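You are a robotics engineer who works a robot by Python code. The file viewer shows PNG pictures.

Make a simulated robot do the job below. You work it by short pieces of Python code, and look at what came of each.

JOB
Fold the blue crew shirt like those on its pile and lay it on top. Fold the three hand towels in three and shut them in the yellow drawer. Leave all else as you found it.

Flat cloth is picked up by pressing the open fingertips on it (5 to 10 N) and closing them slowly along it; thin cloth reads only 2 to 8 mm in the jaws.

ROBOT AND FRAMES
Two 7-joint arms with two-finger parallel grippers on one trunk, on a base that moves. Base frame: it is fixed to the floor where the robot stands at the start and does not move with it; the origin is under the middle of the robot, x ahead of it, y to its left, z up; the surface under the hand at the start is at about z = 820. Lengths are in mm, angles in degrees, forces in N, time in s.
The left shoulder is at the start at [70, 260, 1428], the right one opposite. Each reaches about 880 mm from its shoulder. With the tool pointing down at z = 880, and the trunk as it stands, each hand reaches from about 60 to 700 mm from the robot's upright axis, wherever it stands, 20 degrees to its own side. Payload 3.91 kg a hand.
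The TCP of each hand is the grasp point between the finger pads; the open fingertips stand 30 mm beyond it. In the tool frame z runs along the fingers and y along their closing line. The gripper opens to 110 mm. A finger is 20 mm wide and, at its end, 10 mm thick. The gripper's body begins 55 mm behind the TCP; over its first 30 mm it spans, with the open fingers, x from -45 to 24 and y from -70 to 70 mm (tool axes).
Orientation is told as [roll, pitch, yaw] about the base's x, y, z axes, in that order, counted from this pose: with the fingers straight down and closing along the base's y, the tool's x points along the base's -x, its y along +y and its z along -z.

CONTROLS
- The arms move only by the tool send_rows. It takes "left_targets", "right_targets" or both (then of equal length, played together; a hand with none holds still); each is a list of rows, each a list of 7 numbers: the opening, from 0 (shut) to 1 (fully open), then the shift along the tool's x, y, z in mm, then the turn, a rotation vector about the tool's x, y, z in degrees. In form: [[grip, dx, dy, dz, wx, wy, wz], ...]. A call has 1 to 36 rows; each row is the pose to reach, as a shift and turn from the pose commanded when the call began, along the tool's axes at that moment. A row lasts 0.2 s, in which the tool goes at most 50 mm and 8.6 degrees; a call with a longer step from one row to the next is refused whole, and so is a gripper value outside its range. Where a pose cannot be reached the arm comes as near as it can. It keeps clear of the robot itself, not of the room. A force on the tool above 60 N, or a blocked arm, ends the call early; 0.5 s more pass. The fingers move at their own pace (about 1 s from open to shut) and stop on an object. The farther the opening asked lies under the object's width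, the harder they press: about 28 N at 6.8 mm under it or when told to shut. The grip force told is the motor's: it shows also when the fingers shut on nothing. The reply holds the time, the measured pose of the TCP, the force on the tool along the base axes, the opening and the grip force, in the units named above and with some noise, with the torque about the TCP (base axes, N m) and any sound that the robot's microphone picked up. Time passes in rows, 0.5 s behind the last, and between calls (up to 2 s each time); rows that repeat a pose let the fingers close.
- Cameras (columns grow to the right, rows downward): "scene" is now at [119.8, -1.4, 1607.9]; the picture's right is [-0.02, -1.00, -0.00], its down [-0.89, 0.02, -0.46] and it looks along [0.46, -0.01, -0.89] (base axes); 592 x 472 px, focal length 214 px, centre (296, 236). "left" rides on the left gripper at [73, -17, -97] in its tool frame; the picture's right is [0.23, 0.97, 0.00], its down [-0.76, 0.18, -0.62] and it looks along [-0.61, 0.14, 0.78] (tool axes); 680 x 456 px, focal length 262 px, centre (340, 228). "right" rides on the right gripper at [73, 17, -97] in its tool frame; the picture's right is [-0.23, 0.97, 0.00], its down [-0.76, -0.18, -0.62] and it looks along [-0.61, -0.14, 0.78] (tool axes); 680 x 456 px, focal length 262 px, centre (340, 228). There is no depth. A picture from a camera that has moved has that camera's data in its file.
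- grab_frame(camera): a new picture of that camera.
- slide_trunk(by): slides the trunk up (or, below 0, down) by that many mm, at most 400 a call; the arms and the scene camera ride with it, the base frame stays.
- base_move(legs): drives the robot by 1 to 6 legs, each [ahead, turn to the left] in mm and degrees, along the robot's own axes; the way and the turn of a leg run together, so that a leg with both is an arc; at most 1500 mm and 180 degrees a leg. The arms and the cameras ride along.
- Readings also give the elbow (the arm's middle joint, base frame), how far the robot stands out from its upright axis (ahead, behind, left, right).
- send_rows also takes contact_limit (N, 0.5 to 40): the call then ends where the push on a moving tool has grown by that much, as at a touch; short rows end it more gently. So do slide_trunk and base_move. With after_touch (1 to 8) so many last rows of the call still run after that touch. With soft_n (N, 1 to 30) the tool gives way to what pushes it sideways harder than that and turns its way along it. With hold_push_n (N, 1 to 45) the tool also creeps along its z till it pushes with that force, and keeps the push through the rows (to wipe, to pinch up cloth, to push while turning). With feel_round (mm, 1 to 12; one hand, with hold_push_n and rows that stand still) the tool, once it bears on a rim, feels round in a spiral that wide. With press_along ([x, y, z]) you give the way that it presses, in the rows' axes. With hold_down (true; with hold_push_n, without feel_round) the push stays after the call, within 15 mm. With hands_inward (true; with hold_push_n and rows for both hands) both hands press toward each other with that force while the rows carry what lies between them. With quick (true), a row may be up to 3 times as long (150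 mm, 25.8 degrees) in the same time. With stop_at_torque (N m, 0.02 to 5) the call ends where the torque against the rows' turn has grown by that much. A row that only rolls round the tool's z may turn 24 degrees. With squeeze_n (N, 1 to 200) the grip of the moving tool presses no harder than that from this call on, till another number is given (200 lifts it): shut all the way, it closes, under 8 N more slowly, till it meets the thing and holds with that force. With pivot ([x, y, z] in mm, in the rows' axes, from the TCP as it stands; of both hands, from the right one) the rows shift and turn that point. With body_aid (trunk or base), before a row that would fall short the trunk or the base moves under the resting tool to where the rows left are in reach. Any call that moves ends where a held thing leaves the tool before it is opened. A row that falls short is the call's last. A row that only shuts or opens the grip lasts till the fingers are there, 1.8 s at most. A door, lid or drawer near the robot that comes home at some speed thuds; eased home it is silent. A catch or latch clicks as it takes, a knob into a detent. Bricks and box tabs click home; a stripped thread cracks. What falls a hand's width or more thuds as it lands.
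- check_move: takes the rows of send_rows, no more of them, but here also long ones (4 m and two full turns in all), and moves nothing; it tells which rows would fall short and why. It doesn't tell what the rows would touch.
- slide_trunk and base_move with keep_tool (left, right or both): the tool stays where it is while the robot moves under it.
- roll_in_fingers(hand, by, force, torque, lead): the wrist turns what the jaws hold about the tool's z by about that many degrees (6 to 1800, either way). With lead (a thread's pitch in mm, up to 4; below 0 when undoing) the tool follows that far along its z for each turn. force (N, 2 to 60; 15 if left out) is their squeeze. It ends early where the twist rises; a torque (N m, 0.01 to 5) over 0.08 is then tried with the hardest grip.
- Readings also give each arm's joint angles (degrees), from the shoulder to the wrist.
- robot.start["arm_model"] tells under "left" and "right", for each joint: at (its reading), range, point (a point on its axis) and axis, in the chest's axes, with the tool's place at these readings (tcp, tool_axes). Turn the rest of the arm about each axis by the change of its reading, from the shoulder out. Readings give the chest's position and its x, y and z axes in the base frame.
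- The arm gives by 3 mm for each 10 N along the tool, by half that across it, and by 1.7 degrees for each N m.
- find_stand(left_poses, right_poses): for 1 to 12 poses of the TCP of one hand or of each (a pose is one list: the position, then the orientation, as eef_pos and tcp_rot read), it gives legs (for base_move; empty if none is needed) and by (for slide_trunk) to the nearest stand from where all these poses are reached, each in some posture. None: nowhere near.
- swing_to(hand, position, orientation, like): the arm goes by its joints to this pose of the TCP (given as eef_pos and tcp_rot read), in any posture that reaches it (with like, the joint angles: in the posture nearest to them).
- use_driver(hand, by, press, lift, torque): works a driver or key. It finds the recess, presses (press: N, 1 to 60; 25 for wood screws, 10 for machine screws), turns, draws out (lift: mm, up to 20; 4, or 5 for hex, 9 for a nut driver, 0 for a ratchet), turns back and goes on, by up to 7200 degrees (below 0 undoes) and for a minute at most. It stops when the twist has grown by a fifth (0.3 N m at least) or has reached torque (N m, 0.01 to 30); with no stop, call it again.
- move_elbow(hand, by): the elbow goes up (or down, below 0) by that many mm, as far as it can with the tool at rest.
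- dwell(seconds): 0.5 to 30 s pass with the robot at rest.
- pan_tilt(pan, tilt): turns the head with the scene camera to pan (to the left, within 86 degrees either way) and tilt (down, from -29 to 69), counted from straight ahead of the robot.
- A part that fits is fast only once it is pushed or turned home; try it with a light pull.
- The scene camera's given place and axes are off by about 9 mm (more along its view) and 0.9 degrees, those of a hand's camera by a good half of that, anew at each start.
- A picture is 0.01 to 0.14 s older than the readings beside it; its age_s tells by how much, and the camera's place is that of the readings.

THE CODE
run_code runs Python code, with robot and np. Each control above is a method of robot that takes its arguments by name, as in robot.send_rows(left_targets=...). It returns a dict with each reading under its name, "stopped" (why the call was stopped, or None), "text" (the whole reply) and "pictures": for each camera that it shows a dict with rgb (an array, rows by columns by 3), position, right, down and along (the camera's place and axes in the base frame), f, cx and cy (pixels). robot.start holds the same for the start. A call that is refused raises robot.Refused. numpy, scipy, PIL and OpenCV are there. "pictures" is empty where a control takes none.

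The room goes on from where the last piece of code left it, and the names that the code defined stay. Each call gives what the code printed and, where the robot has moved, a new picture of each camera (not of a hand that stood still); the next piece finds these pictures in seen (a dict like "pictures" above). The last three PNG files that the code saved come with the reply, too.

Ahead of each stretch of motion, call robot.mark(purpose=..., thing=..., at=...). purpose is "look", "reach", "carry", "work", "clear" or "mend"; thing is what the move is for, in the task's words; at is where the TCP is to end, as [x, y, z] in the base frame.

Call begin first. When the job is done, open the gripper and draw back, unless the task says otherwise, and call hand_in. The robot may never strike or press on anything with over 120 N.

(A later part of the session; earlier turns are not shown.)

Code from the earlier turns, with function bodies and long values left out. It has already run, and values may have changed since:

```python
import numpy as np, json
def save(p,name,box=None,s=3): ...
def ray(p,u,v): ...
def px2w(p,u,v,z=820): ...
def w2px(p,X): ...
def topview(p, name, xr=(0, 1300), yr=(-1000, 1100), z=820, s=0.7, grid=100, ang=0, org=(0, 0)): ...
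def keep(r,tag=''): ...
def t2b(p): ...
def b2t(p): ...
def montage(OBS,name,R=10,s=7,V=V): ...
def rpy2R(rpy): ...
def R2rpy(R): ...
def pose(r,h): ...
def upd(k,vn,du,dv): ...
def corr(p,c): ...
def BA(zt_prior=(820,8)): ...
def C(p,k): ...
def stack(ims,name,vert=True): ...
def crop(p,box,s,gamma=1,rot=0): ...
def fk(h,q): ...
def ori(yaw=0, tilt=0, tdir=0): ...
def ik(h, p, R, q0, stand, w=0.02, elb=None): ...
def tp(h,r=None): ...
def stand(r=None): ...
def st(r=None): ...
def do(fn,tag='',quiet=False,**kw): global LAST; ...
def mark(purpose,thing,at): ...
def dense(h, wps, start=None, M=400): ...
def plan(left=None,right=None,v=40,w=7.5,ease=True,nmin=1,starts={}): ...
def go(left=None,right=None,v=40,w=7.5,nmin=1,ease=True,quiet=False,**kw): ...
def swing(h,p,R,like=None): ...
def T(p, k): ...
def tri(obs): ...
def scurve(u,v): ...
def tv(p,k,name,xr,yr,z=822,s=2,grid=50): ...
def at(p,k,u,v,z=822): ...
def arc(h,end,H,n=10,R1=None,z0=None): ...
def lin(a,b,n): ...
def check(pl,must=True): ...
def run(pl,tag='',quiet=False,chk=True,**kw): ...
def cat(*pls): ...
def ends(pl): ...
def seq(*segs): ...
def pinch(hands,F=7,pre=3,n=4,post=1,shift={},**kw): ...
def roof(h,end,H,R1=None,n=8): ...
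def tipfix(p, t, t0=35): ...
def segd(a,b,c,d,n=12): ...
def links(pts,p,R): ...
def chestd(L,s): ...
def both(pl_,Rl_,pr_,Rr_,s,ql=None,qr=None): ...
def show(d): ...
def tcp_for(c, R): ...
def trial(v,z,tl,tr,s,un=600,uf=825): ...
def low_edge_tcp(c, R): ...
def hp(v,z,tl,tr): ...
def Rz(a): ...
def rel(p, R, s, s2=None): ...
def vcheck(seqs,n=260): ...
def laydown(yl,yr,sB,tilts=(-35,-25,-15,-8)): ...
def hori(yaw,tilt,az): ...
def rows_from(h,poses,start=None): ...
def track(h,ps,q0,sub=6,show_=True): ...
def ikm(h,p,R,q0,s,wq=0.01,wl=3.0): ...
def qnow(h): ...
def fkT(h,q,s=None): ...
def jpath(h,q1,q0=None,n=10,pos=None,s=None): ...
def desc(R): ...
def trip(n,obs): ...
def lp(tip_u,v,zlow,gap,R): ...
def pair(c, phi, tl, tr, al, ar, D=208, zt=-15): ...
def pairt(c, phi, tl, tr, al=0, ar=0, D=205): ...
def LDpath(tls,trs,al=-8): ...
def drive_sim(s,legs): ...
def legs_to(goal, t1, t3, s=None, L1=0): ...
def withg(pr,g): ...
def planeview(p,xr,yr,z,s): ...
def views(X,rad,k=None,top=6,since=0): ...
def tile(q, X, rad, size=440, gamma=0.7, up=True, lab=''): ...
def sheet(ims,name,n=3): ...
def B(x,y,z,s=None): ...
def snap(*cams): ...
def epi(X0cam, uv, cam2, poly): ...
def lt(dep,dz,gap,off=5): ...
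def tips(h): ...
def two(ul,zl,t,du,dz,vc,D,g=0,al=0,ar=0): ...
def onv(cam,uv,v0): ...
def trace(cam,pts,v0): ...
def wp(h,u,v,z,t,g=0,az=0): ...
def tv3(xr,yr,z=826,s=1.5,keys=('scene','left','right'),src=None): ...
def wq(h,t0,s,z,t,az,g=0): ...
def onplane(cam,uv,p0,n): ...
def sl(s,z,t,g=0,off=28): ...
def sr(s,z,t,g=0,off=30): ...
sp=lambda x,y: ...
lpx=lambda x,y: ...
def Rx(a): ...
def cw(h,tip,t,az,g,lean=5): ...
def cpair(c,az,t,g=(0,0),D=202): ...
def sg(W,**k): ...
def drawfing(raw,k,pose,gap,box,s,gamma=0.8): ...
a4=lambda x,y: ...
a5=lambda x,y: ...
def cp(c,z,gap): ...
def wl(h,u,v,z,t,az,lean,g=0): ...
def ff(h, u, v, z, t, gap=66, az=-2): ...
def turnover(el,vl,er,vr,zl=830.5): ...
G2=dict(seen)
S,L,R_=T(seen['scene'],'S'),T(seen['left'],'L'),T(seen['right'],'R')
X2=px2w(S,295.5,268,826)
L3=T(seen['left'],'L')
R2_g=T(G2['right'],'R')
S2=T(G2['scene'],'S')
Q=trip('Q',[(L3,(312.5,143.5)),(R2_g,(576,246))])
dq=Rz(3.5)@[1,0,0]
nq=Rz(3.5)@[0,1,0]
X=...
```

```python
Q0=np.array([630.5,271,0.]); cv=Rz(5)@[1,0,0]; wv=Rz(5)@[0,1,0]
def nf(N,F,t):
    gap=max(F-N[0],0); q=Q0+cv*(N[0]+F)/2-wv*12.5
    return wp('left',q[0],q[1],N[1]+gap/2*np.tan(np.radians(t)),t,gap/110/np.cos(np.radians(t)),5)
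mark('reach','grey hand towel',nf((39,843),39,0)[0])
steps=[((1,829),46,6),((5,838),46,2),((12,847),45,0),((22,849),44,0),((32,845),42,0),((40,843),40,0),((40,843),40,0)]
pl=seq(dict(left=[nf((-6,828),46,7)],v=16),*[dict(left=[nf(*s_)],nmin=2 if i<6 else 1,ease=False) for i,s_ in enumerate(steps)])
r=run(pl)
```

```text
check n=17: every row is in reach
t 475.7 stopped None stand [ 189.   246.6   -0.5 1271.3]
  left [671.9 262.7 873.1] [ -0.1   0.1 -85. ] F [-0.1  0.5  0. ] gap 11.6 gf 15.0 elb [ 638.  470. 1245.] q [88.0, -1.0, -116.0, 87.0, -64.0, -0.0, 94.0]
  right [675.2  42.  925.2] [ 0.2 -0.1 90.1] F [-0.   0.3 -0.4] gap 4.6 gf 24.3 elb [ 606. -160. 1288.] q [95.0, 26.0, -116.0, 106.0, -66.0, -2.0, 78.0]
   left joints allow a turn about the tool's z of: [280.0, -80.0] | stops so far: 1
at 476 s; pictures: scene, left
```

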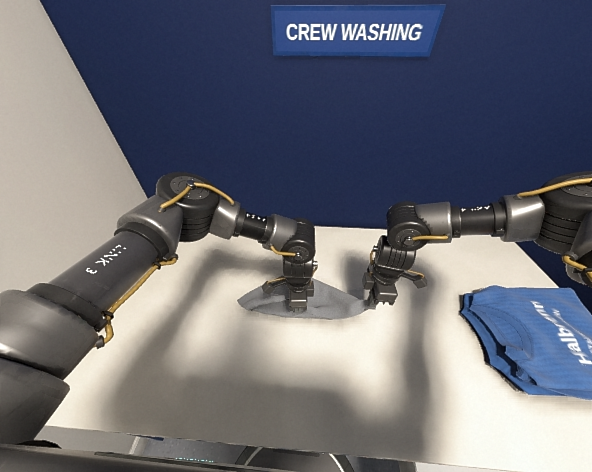

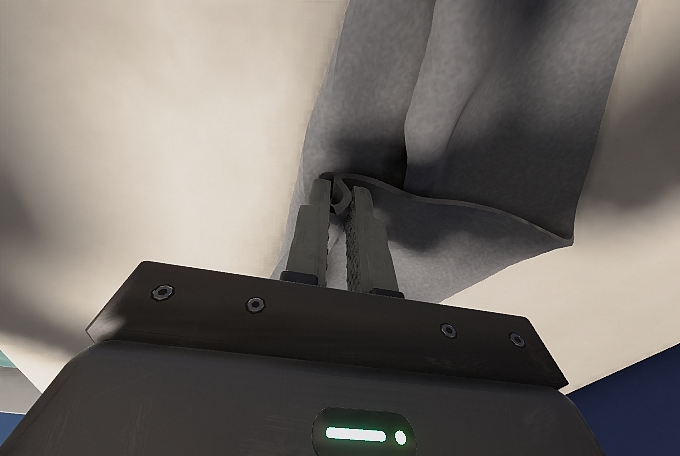

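```python
x=robot.grab_frame(camera='left'); print({k:v for k,v in x.items() if 'gap' in k or 'grip' in k or k=='time'})
stack([crop(seen['left'],(295,155,400,270),8,0.5),crop(x['pictures']['left'],(295,155,400,270),8,0.5)],'d.png',False)
```

```text
{}
at 476 s; pictures: d.png
```

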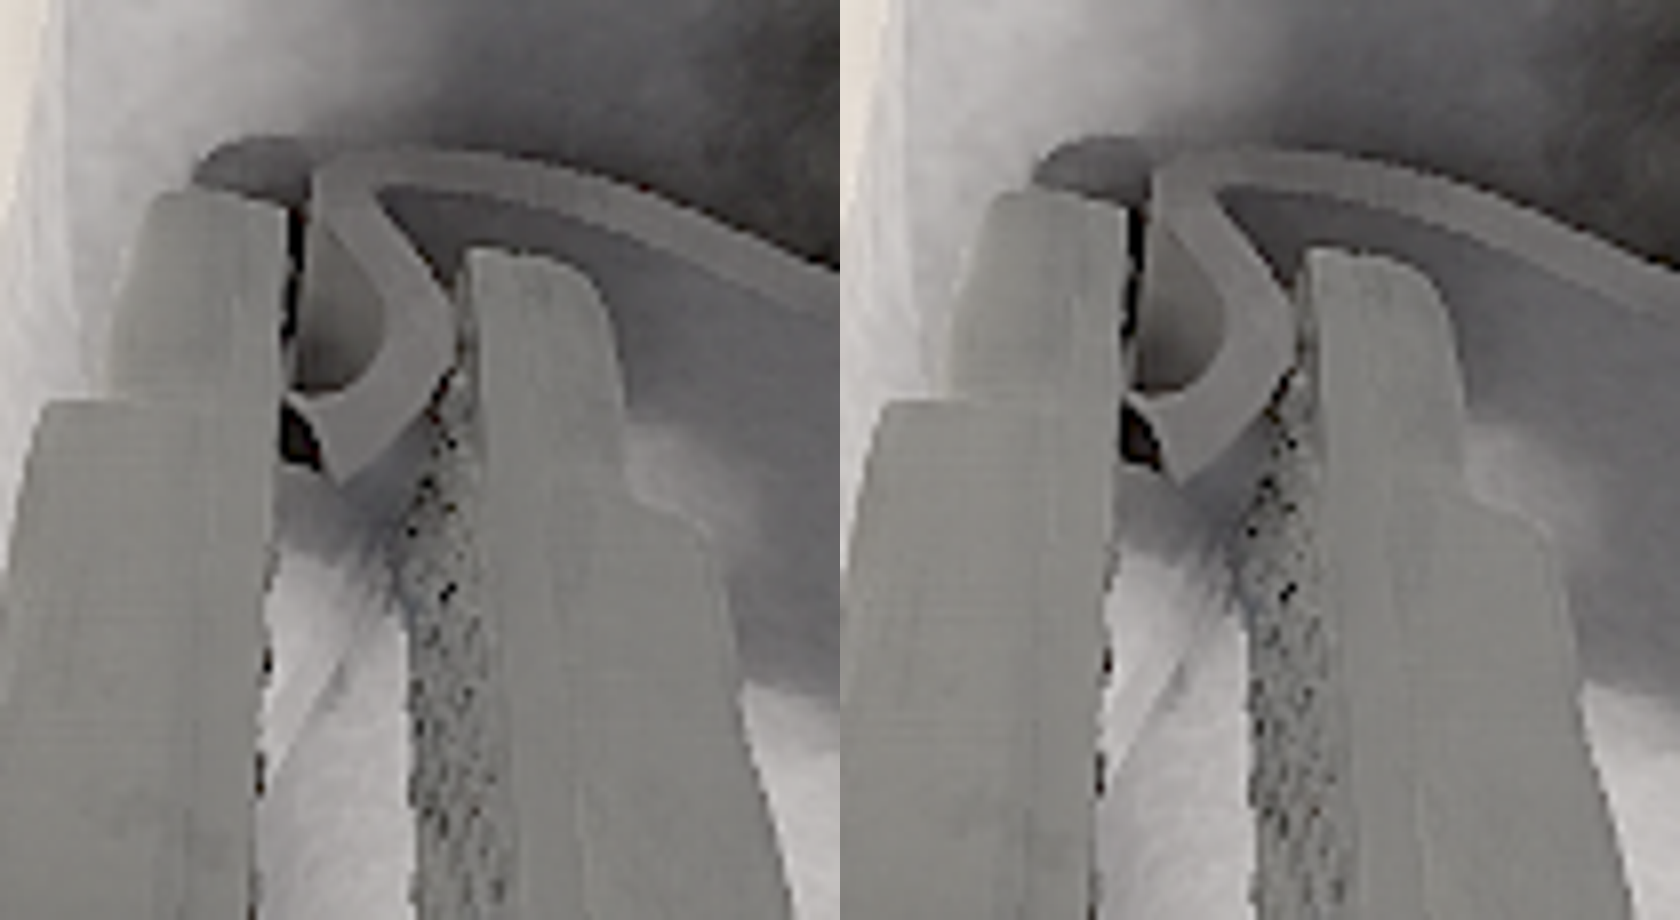

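```python
Lw=[wl('left',668,275,900,0,4,0),wl('left',640,312,1020,-6,2,0),wl('left',570,352,1170,-18,0,0),wl('left',490,368,1295,-30,0,0)]
Rw=[wl('right',668,48,920,0,0,0),wl('right',640,76,1010,-6,0,0),wl('right',570,111,1152,-18,0,0),wl('right',490,125,1277,-30,0,0)]
pl=plan(left=Lw,right=Rw,v=35); ok=check(pl,must=False)
P_=[(490,1250,-28),(520,1225,-26),(600,1160,-20),(700,1075,-10),(790,990,2),(855,935,12)]
print(check(plan(left=Lw+[wl('left',u,368,z,t,0,0) for u,z,t in P_],right=Rw+[wl('right',u,124,z-18,t,0,0) for u,z,t in P_],v=45),must=False))
if ok:
    mark('carry','grey hand towel',Lw[-1][0]); r=run(pl,chk=False)
```

```text
check n=16: every row is in reach
check n=24: every row is in reach
True
t 479.4 stopped None stand [ 189.   246.7   -0.5 1271. ]
  left [ 505.3  367.6 1320.9] [-30.1  -0.1 -90.1] F [-1.4  2.6 -1.2] gap 11.6 gf 14.9 elb [ 494.  607. 1554.] q [142.0, 20.0, -103.0, 112.0, -70.0, 77.0, 98.0]
  right [ 503.8  126.3 1302.2] [29.5  0.2 90. ] F [-0.6  0.1 -1. ] gap 4.6 gf 23.8 elb [ 499. -116. 1545.] q [139.0, 20.0, -102.0, 114.0, -67.0, 74.0, 102.0]
   left joints allow a turn about the tool's z of: [300.0, -70.0] | right joints allow a turn about the tool's z of: [70.0, -290.0] | stops so far: 1
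at 480 s; pictures: scene, right, left
```

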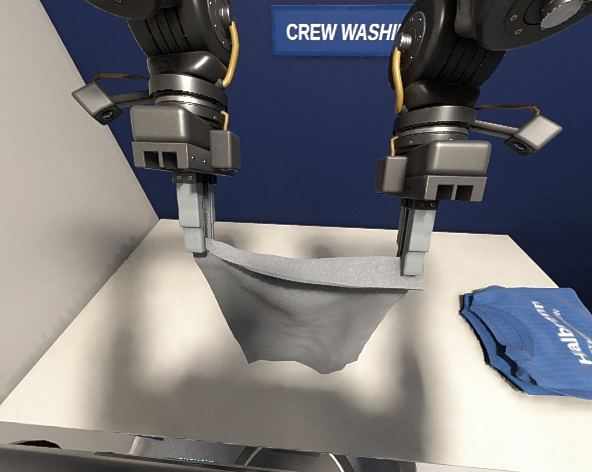

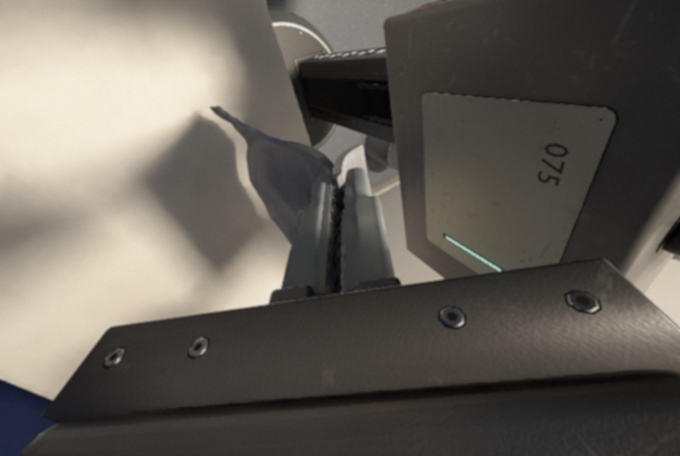

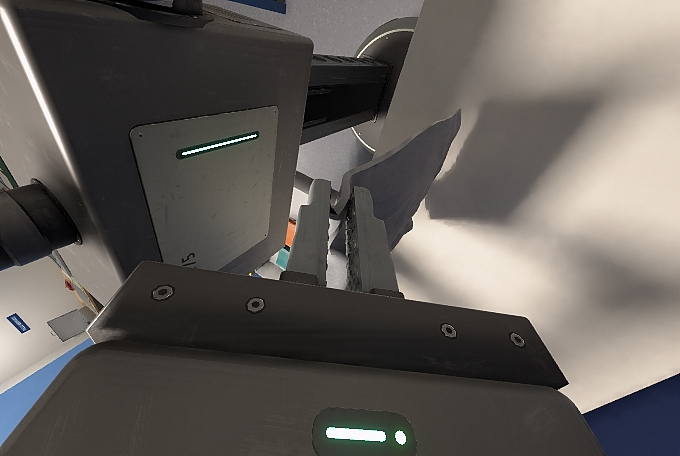

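```python
S,L,R_=T(seen['scene'],'S'),T(seen['left'],'L'),T(seen['right'],'R')
stack([crop(seen['scene'],(180,225,440,390),4.5,0.9),crop(seen['right'],(190,85,390,255),4.3,0.7)],'d.png',False)
bl=trip('bottom left',[(S,(250,363)),(L,(460,109))]); br=trip('bottom right',[(S,(355,361)),(R_,(211,107))])
print(tips('left'),tips('right'),np.linalg.norm(bl-tips('left')),np.linalg.norm(br-tips('right')))
```

```text
bottom left [498.3 373.7 865.9] [[-0.4, 0.3], [0.2, 0.6]]
bottom right [512.5 114.2 897.2] [[-0.3, -0.3], [0.1, -0.6]]
[ 490.23129342  367.62856978 1294.94549691] [ 489.00592199  126.19699227 1276.0894882 ] 429.12582899574807 379.77677223572323
at 480 s; pictures: none, as the robot has not moved
```

```python
stack([crop(seen['scene'],(180,225,440,390),4.5,0.9),crop(seen['right'],(190,85,390,255),4.3,0.7)],'g1.png',False)
```

```text
at 480 s; pictures: none, as the robot has not moved
```

```python
import os
im=crop(seen['scene'],(180,225,440,390),4.5,0.9); im.save('g2.png'); print(os.getcwd(),im.size,sorted(os.listdir('.'))[:40])
```

```text
/workdir/runs/start0 (1170, 742) ['.link', '.mark', '.new', '.shown', 'a.png', 'b.png', 'c.png', 'd.png', 'e.png', 'g1.png', 'g2.png', 'now.json', 'pics', 'printed.txt', 't.png']
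at 480 s; pictures: g2.png
```

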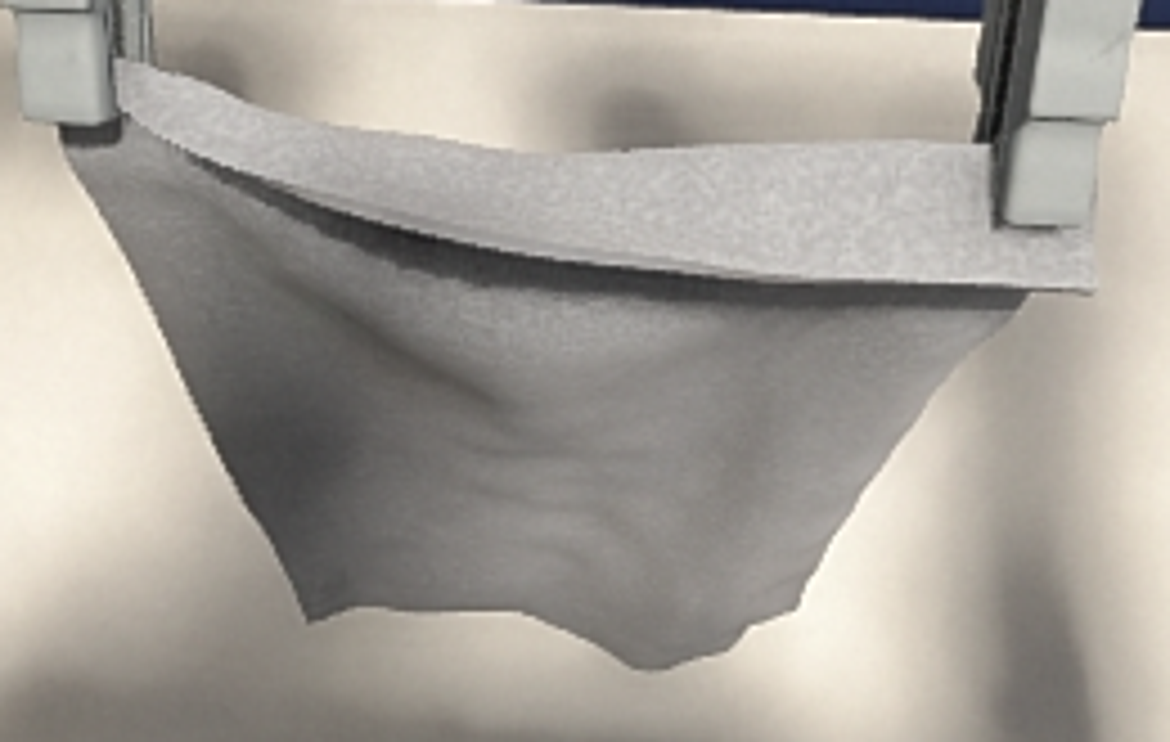

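```python
P_=[(455,1280,-26,0,-34),(445,1258,-24,0,-40),(478,1225,-22,-2,-42),(585,1152,-16,-6,-41),(700,1068,-5,-11,-40),(800,990,8,-17,-38),(875,938,20,-24,-34)]
Lw=[wl('left',u,369,z,t,0,0) for u,z,t,du,dz in P_]; Rw=[wl('right',u+du,123,z+dz,t,0,0) for u,z,t,du,dz in P_]
mark('work','grey hand towel',Lw[-1][0])
r=go(left=Lw,right=Rw,v=32)
```

```text
check n=20: every row is in reach
t 485.8 stopped None stand [ 188.8  246.8   -0.5 1270.8]
  left [865.  370.5 967. ] [ 19.9   0.1 -90.2] F [ 0.6 -2.  -0.5] gap 11.3 gf 14.5 elb [ 637.  533. 1318.] q [100.0, 8.0, -124.0, 74.0, -53.0, -0.0, 69.0]
  right [838.9 122.6 930.6] [-19.6  -0.4  90.1] F [ 0.1  0.8 -0.3] gap 4.5 gf 23.7 elb [ 633.  -49. 1295.] q [96.0, 8.0, -124.0, 77.0, -52.0, -5.0, 70.0]
   left joints allow a turn about the tool's z of: [250.0, -120.0] | right joints allow a turn about the tool's z of: [120.0, -250.0] | stops so far: 1
at 486 s; pictures: scene, right, left
```

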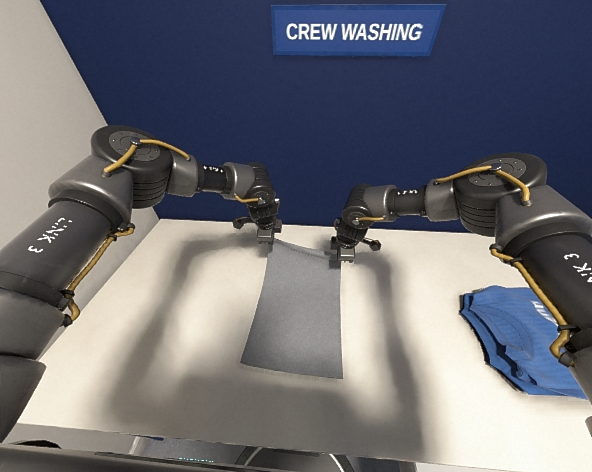

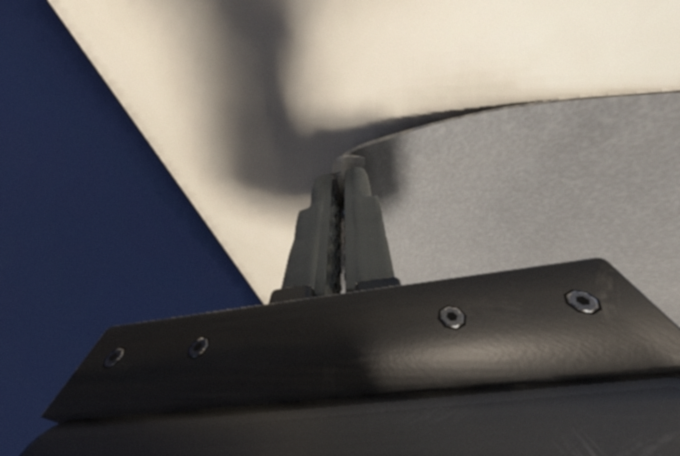

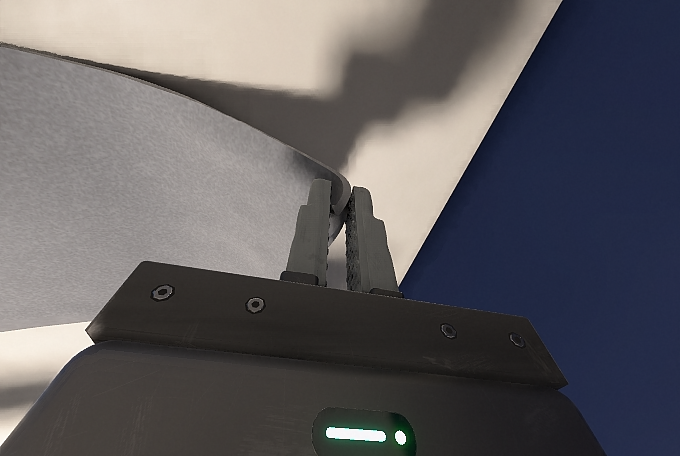

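```python
tv3((440,940),(70,460),z=824,s=1.6)
```

```text
at 486 s; pictures: t.png
```

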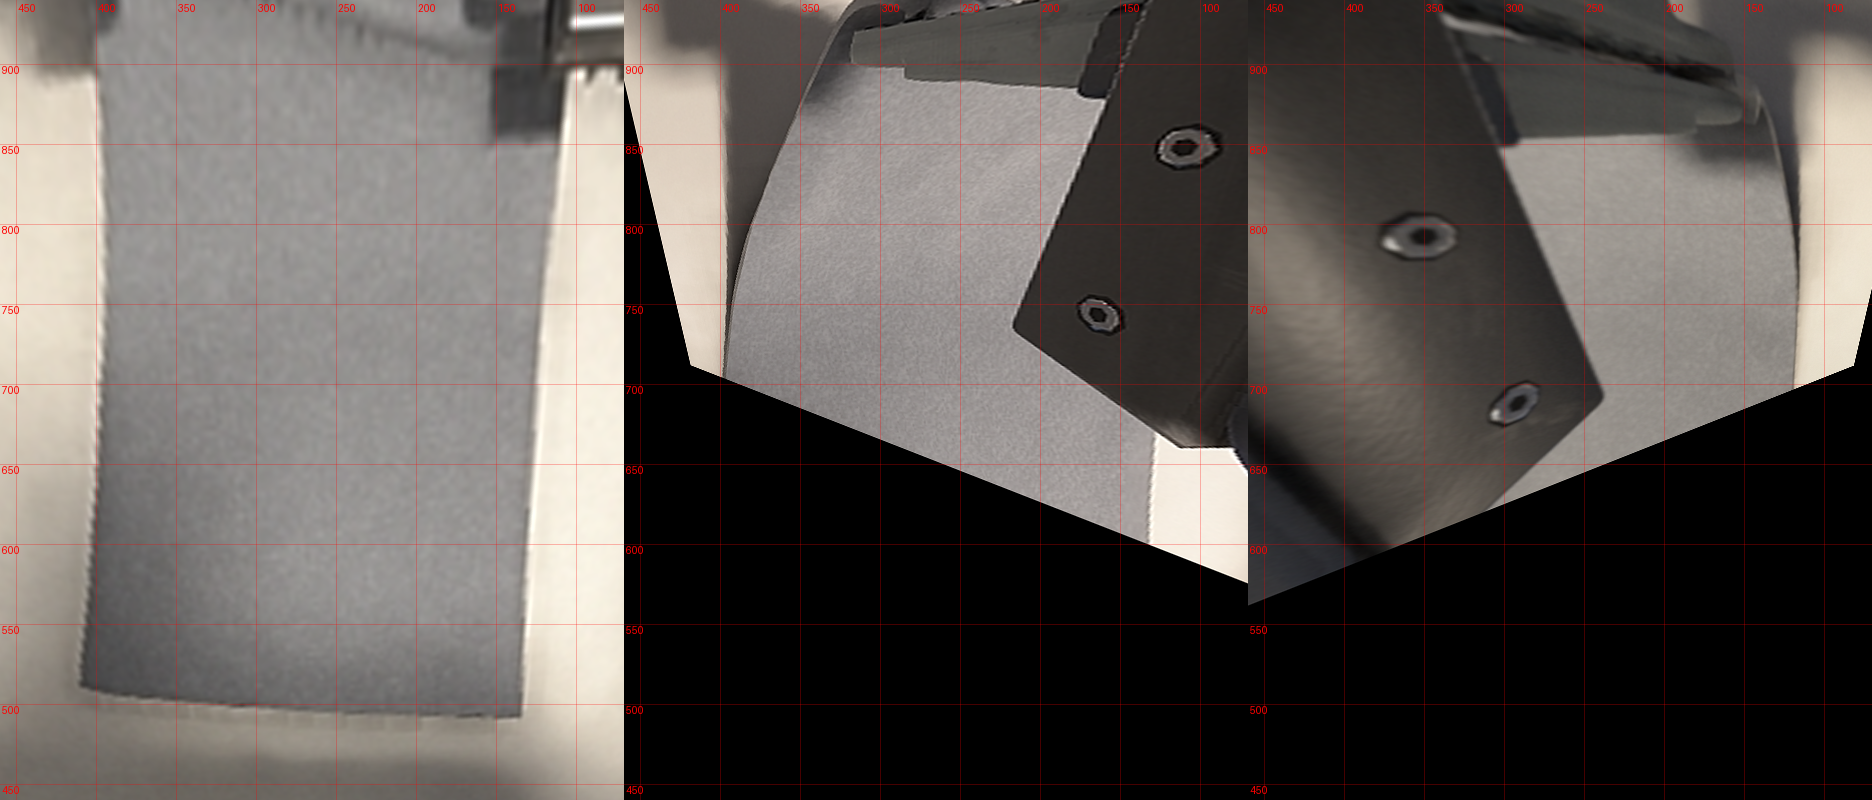

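```python
Lw=[wl('left',u,v,z,t,az,0) for u,v,z,t,az in ((840,373,932,21,-1),(805,376,918,22,-2),(765,379,893,23,-3),(730,381,865,24,-4),(701,383,840,25,-4))]
Rw=[wl('right',u,v,z,t,az,0) for u,v,z,t,az in ((825,125,898,20,-1),(800,128,885,21,-2),(772,130,868,22,-3),(745,132,852,23,-4),(722,134,840,23,-4))]
mark('work','grey hand towel',Lw[-1][0])
r=go(left=Lw,right=Rw,v=25)
```

```text
check n=10: every row is in reach
t 488.6 stopped None stand [ 189.2  247.    -0.5 1271. ]
  left [688.1 382.4 866.4] [ 25.1   0.2 -93.7] F [ 1.2 -1.6  0.3] gap 10.4 gf 15.0 elb [ 633.  580. 1246.] q [89.0, 16.0, -126.0, 111.0, -56.0, -38.0, 89.0]
  right [710.5 135.8 867.3] [-23.1   0.2  85.9] F [0.3 0.2 0.5] gap 4.5 gf 23.2 elb [ 634.  -45. 1255.] q [90.0, 8.0, -126.0, 102.0, -58.0, -30.0, 96.0]
   left joints allow a turn about the tool's z of: [270.0, -90.0] | right joints allow a turn about the tool's z of: [80.0, -270.0] | stops so far: 1
at 489 s; pictures: scene, right, left
```

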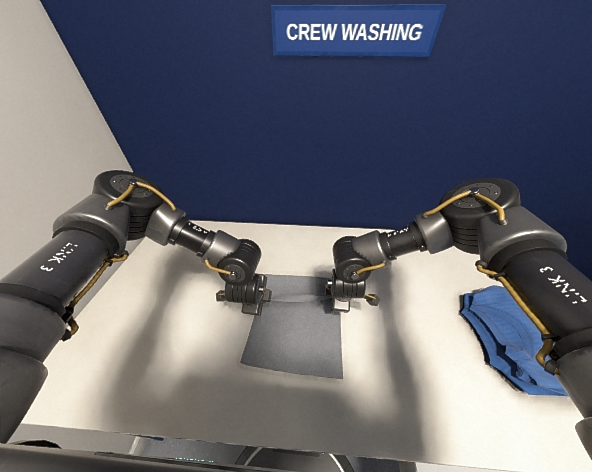

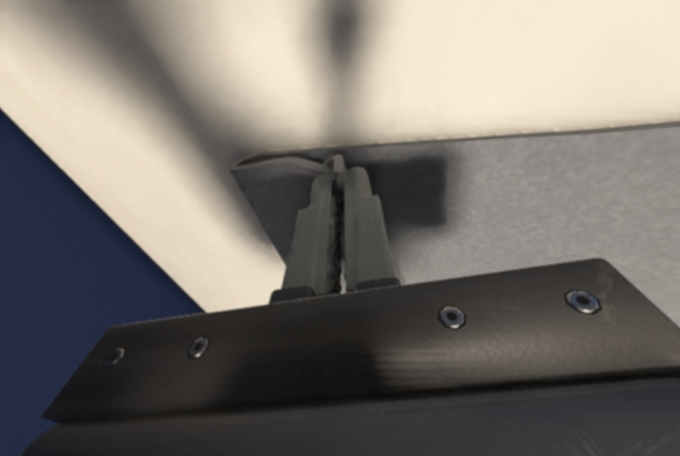

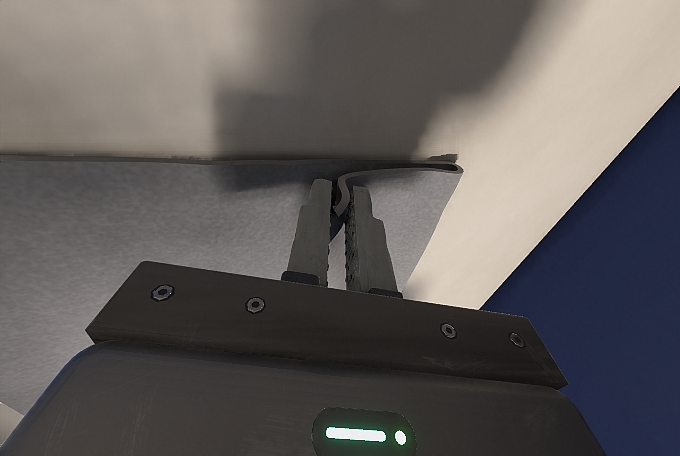

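```python
tv3((470,860),(70,460),z=828,s=1.6)
stack([crop(seen['right'],(140,90,440,260),3.2,0.8),crop(seen['left'],(260,90,560,260),3.2,0.7)],'d.png',False)
```

```text
at 489 s; pictures: t.png, d.png
```

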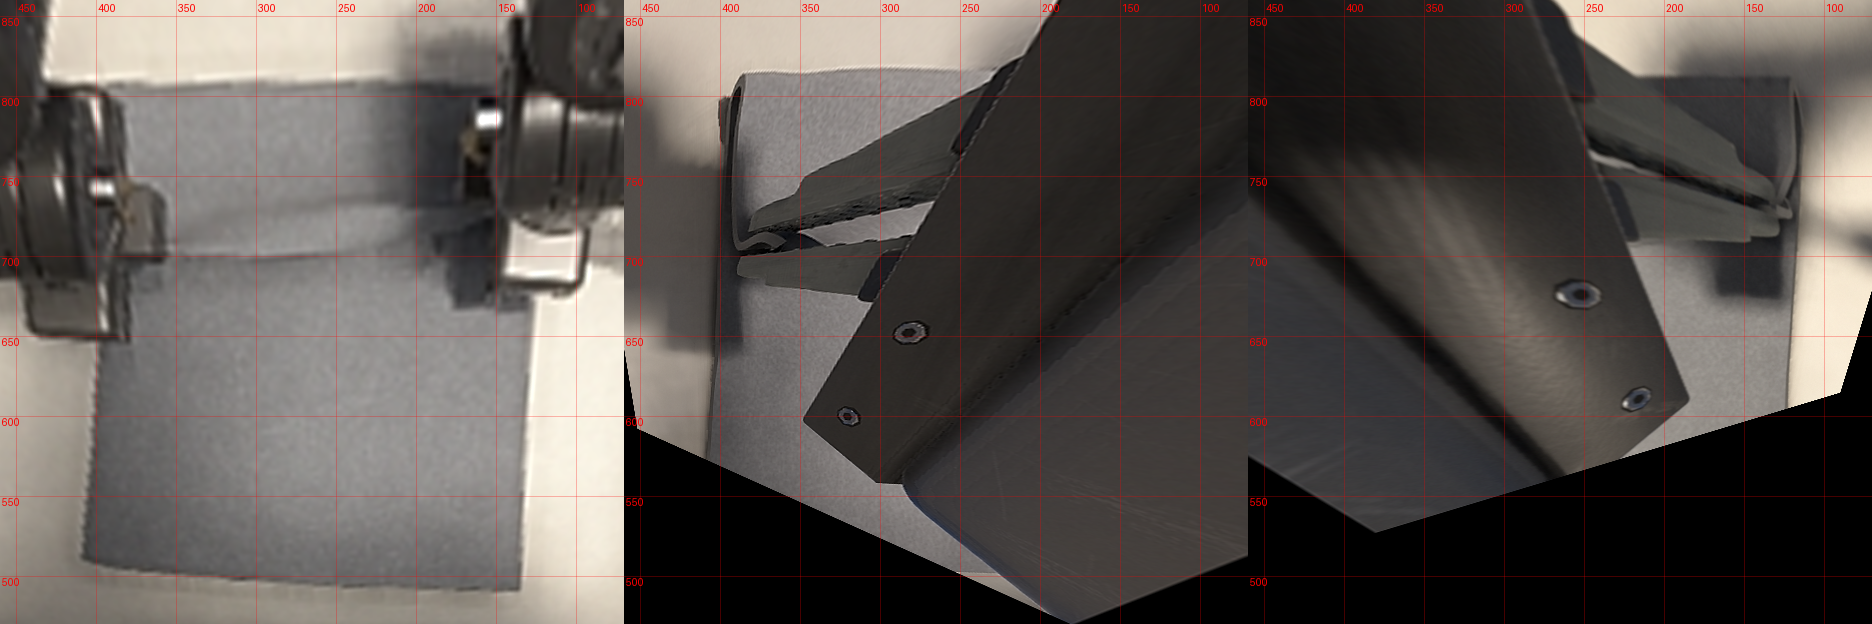

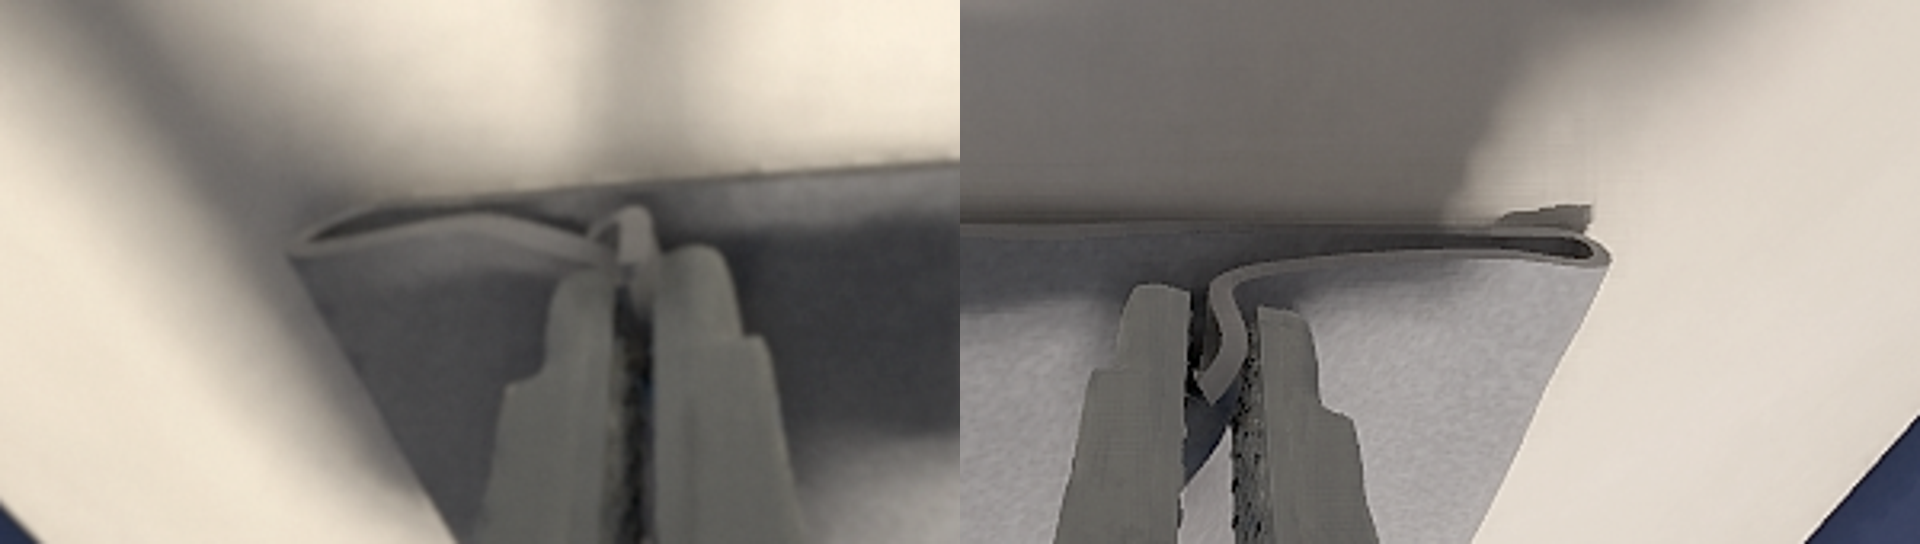

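```python
mark('work','grey hand towel',[680,137,867])
p1=dict(left=[wl('left',700,383,840,25,-4,0)],right=[wl('right',691,136,840,23,-4,0)],v=12,ease=False)
p2=dict(left=[wl('left',688,384,847,22,-4,0,0.35)],right=[wl('right',678,137,848,20,-4,0,0.38)],ease=False,nmin=4)
p3=dict(left=[wl('left',660,386,872,14,-4,0,0.42),wl('left',590,391,866,4,-4,0,0.42),wl('left',538,395,836,-1,-4,0,0.42)],right=[wl('right',655,138,875,14,-4,0,0.42),wl('right',575,142,866,4,-4,0,0.42),wl('right',520,146,836,-1,-4,0,0.42)],v=26)
r=run(seq(p1,p2,p3))
```

```text
check n=15: every row is in reach
t 492.7 stopped None stand [ 189.   246.9   -0.5 1270. ]
  left [538.7 395.6 865.7] [ -0.9  -0.3 -94.1] F [-0.1  0.7  0.2] gap 45.8 gf 0.1 elb [ 632.  584. 1243.] q [88.0, 16.0, -124.0, 126.0, -61.0, -20.0, 101.0]
  right [520.3 145.1 865.8] [ 1.   0.3 86. ] F [-0.2  0.  -0.3] gap 45.6 gf 0.1 elb [ 634.  -32. 1237.] q [88.0, 6.0, -122.0, 124.0, -63.0, -19.0, 117.0]
   left joints allow a turn about the tool's z of: [270.0, -70.0] | right joints allow a turn about the tool's z of: [50.0, -290.0] | stops so far: 1
at 493 s; pictures: scene, right, left
```

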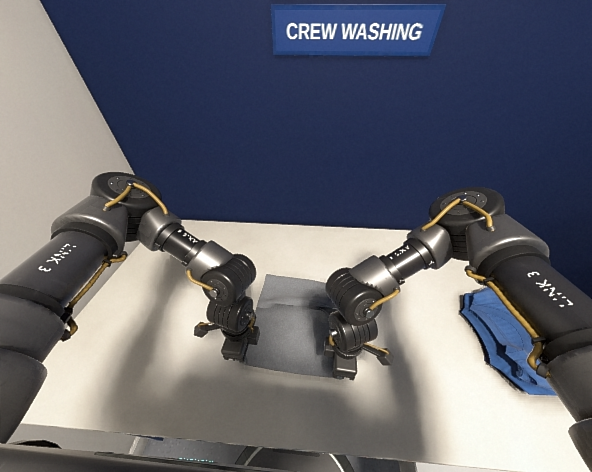

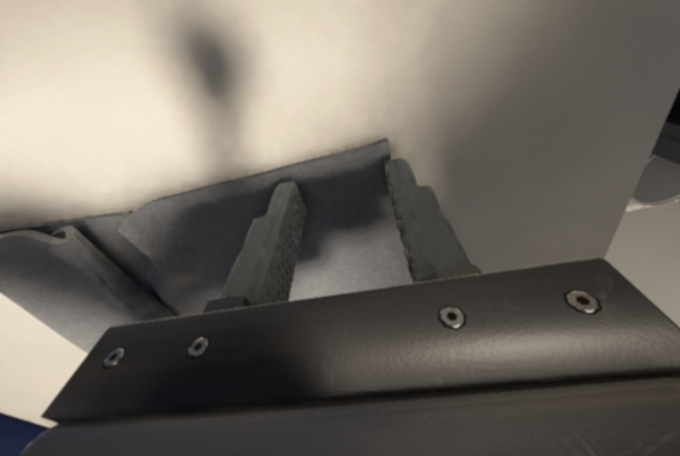

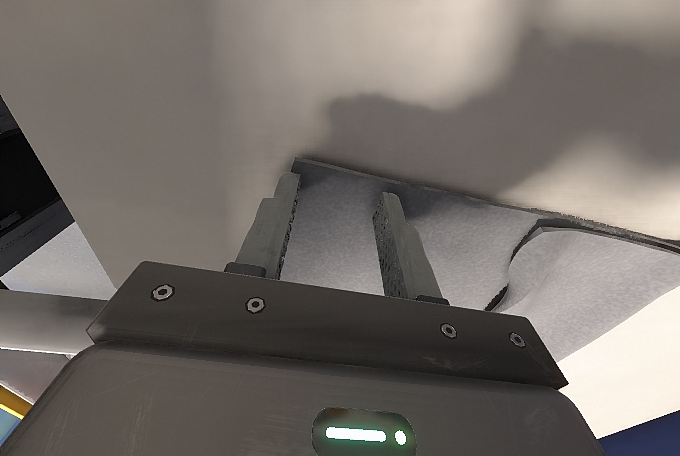

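```python
tv3((460,860),(70,460),z=825,s=1.6)
```

```text
at 493 s; pictures: t.png
```

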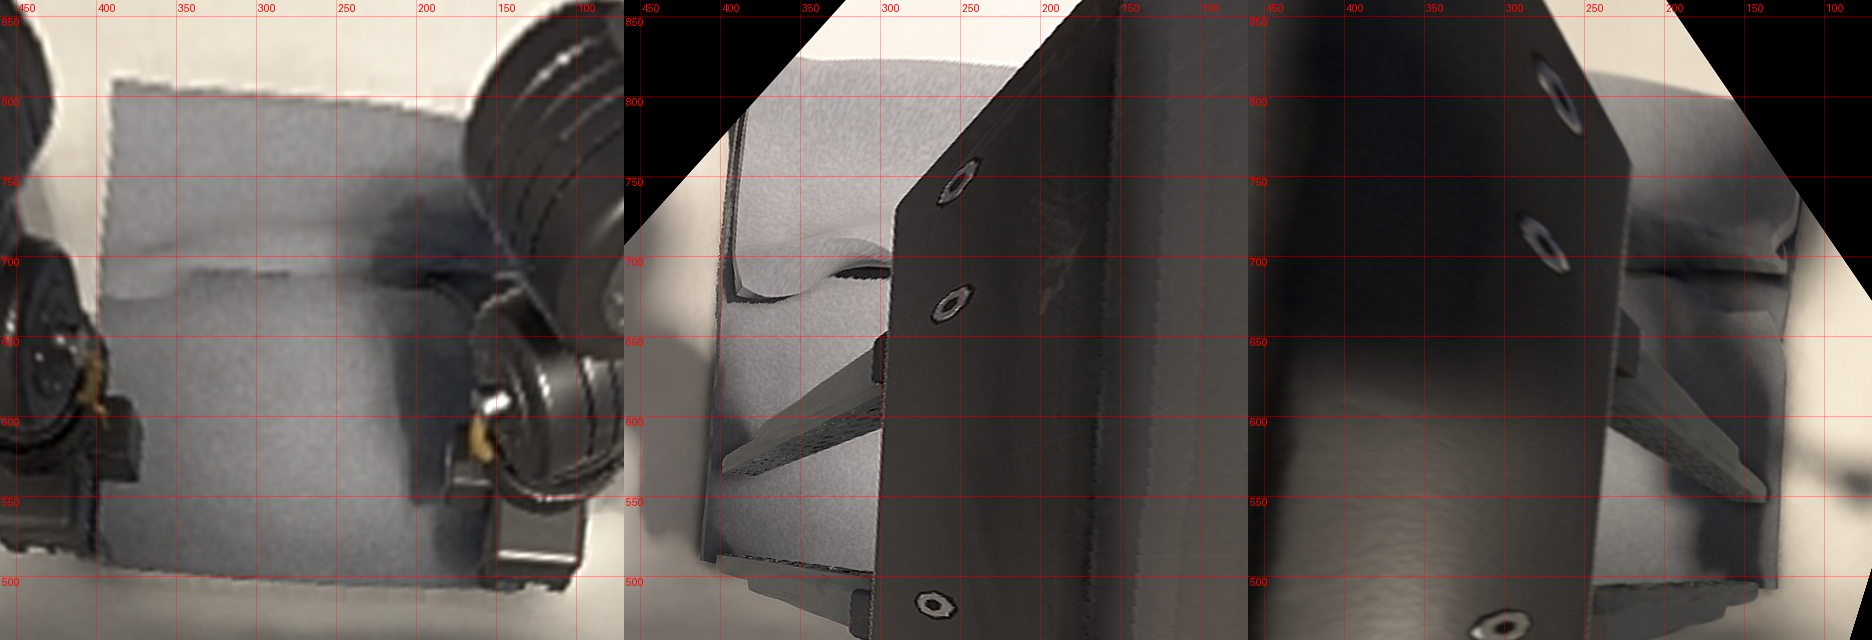

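```python
G4=dict(seen)
stack([crop(seen['right'],(0,180,230,350),4.3,0.55),crop(seen['left'],(460,180,680,370),4,0.7)],'d.png',False)
crop(seen['scene'],(245,262,355,345),12,0.8).save('e.png')
```

```text
at 493 s; pictures: d.png, e.png
```

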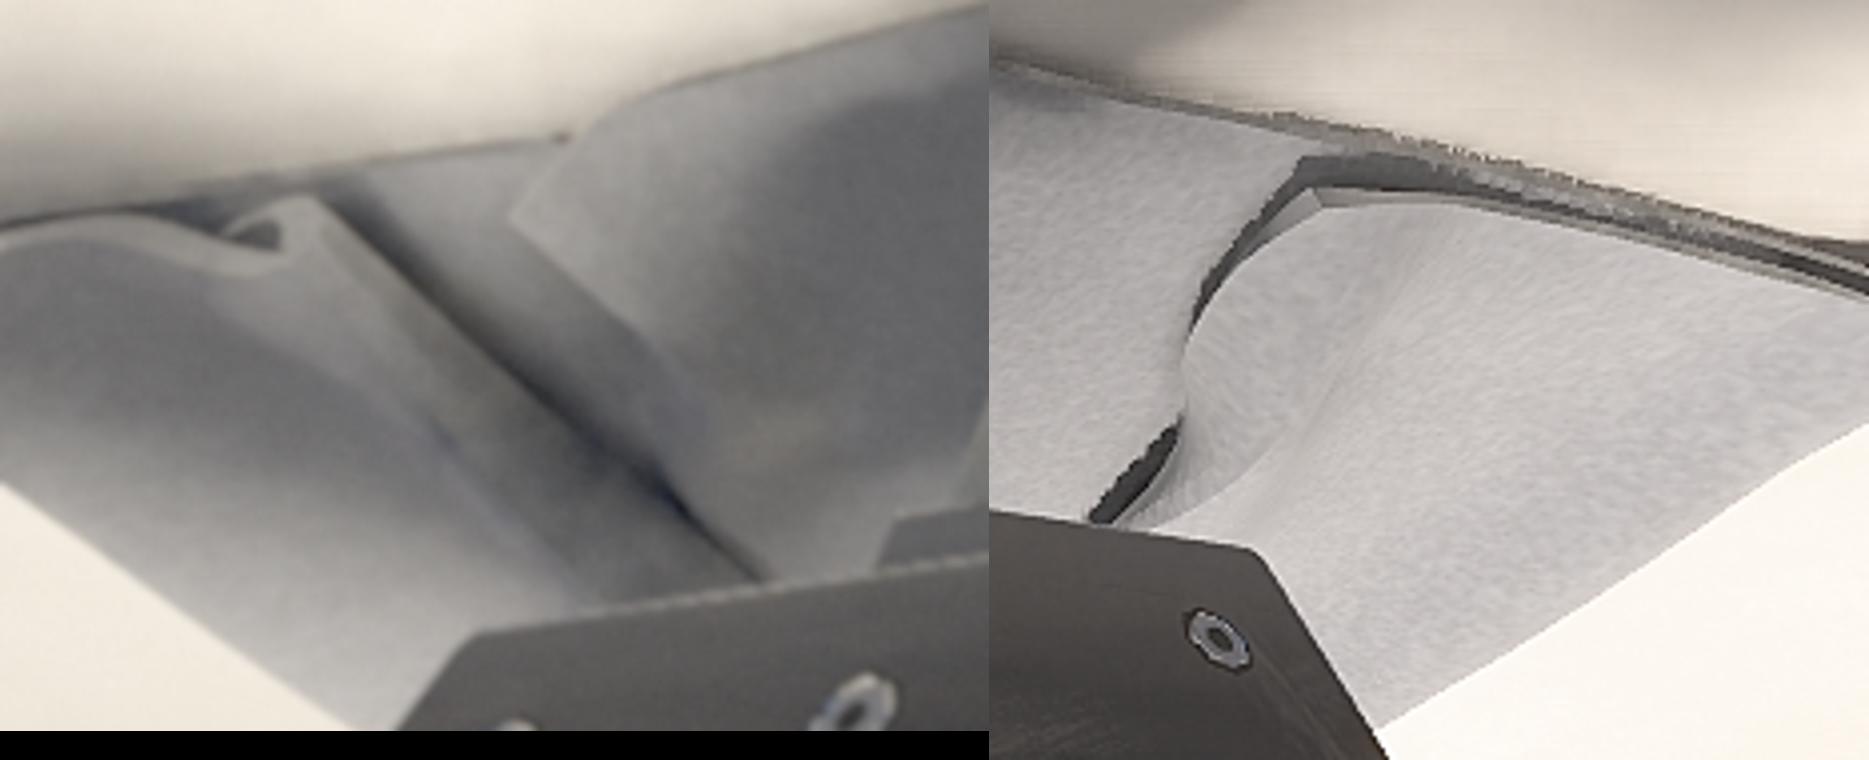

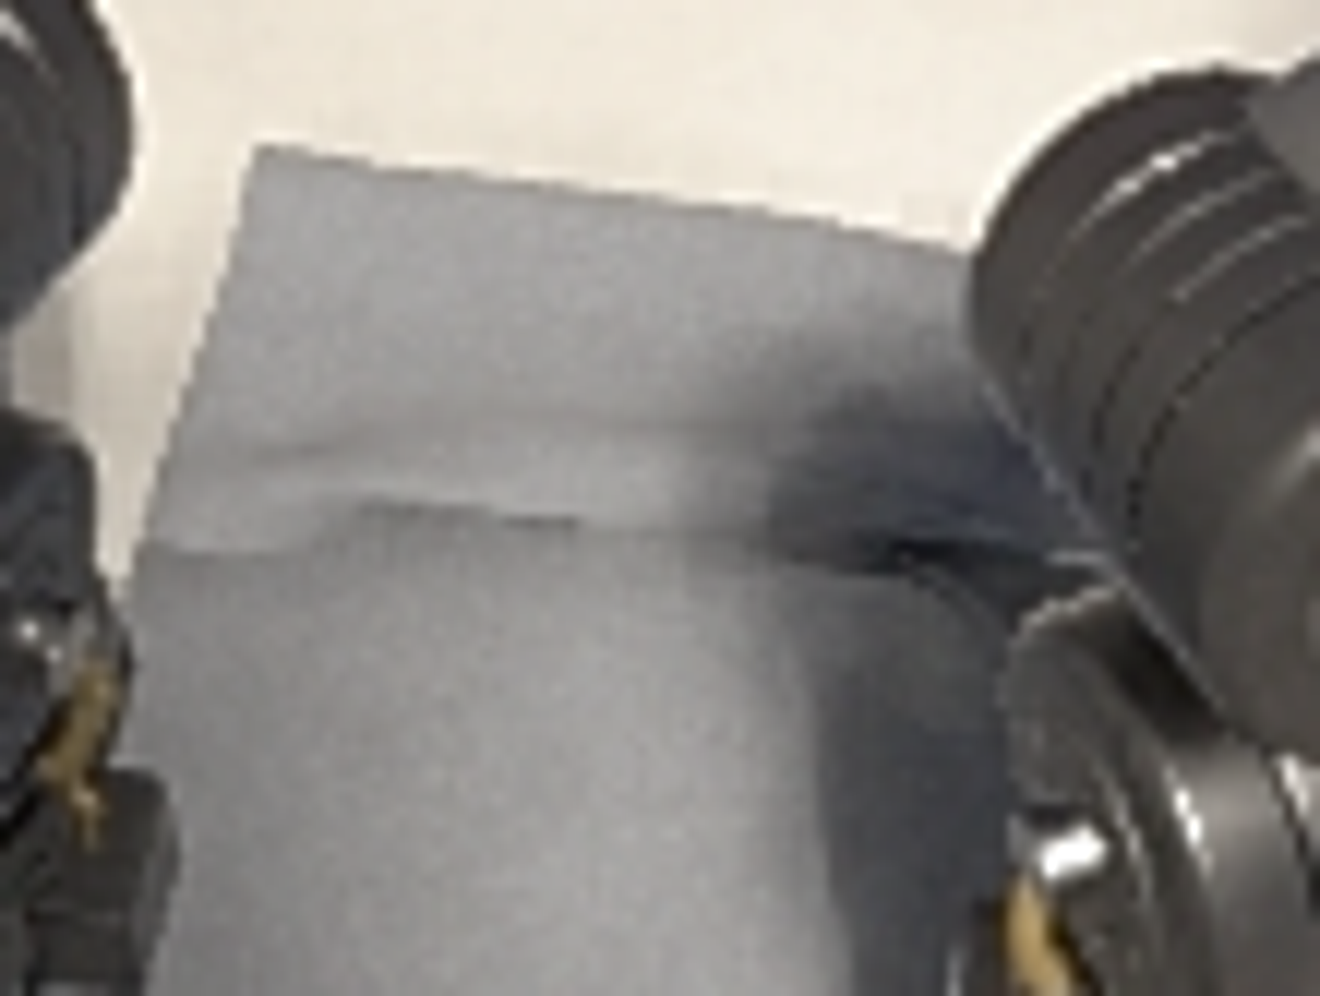

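```python
dg=Rz(-4)@[1,0,0]
mark('mend','grey hand towel',[557,394,854])
go(left=[wl('left',537,395.5,828,-1,-4,0,0.42)],right=[wl('right',520,143,828,-1,-4,0,0.42)],v=15,ease=False)
r=pinch(['left','right'],F=8,pre=4,n=6,post=3,shift={'left':tuple(dg*20),'right':tuple(dg*20)})
```

```text
check n=1: every row is in reach
t 493.5 stopped None stand [ 188.9  246.9   -0.5 1270. ]
  left [537.8 395.1 858.6] [ -1.    0.2 -94.1] F [-0.3  0.4  0.3] gap 45.8 gf 0.0 elb [ 632.  581. 1236.] q [88.0, 16.0, -125.0, 125.0, -61.0, -20.0, 101.0]
  right [520.7 142.5 857.4] [ 1.  -0.2 85.9] F [-0.2  0.2 -0.3] gap 45.6 gf 0.0 elb [ 633.  -39. 1229.] q [86.0, 7.0, -123.0, 123.0, -62.0, -20.0, 115.0]
   left joints allow a turn about the tool's z of: [270.0, -70.0] | right joints allow a turn about the tool's z of: [60.0, -290.0] | stops so far: 1
t 496.2 stopped None stand [ 187.3  246.8   -0.5 1270.1]
  left [556.4 392.8 853.9] [ -0.7   0.  -94. ] F [-1.3 -1.3  8.4] gap 3.2 gf 16.6 elb [ 631.  585. 1235.] q [87.0, 16.0, -124.0, 121.0, -60.0, -18.0, 96.0]
  right [538.7 142.5 854. ] [ 0.7 -0.3 86.2] F [-2.   1.3  7.9] gap 4.2 gf 28.0 elb [ 632.  -47. 1229.] q [86.0, 8.0, -122.0, 120.0, -62.0, -18.0, 111.0]
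   left joints allow a turn about the tool's z of: [270.0, -80.0] | right joints allow a turn about the tool's z of: [60.0, -280.0] | stops so far: 1
at 496 s; pictures: scene, right, left
```

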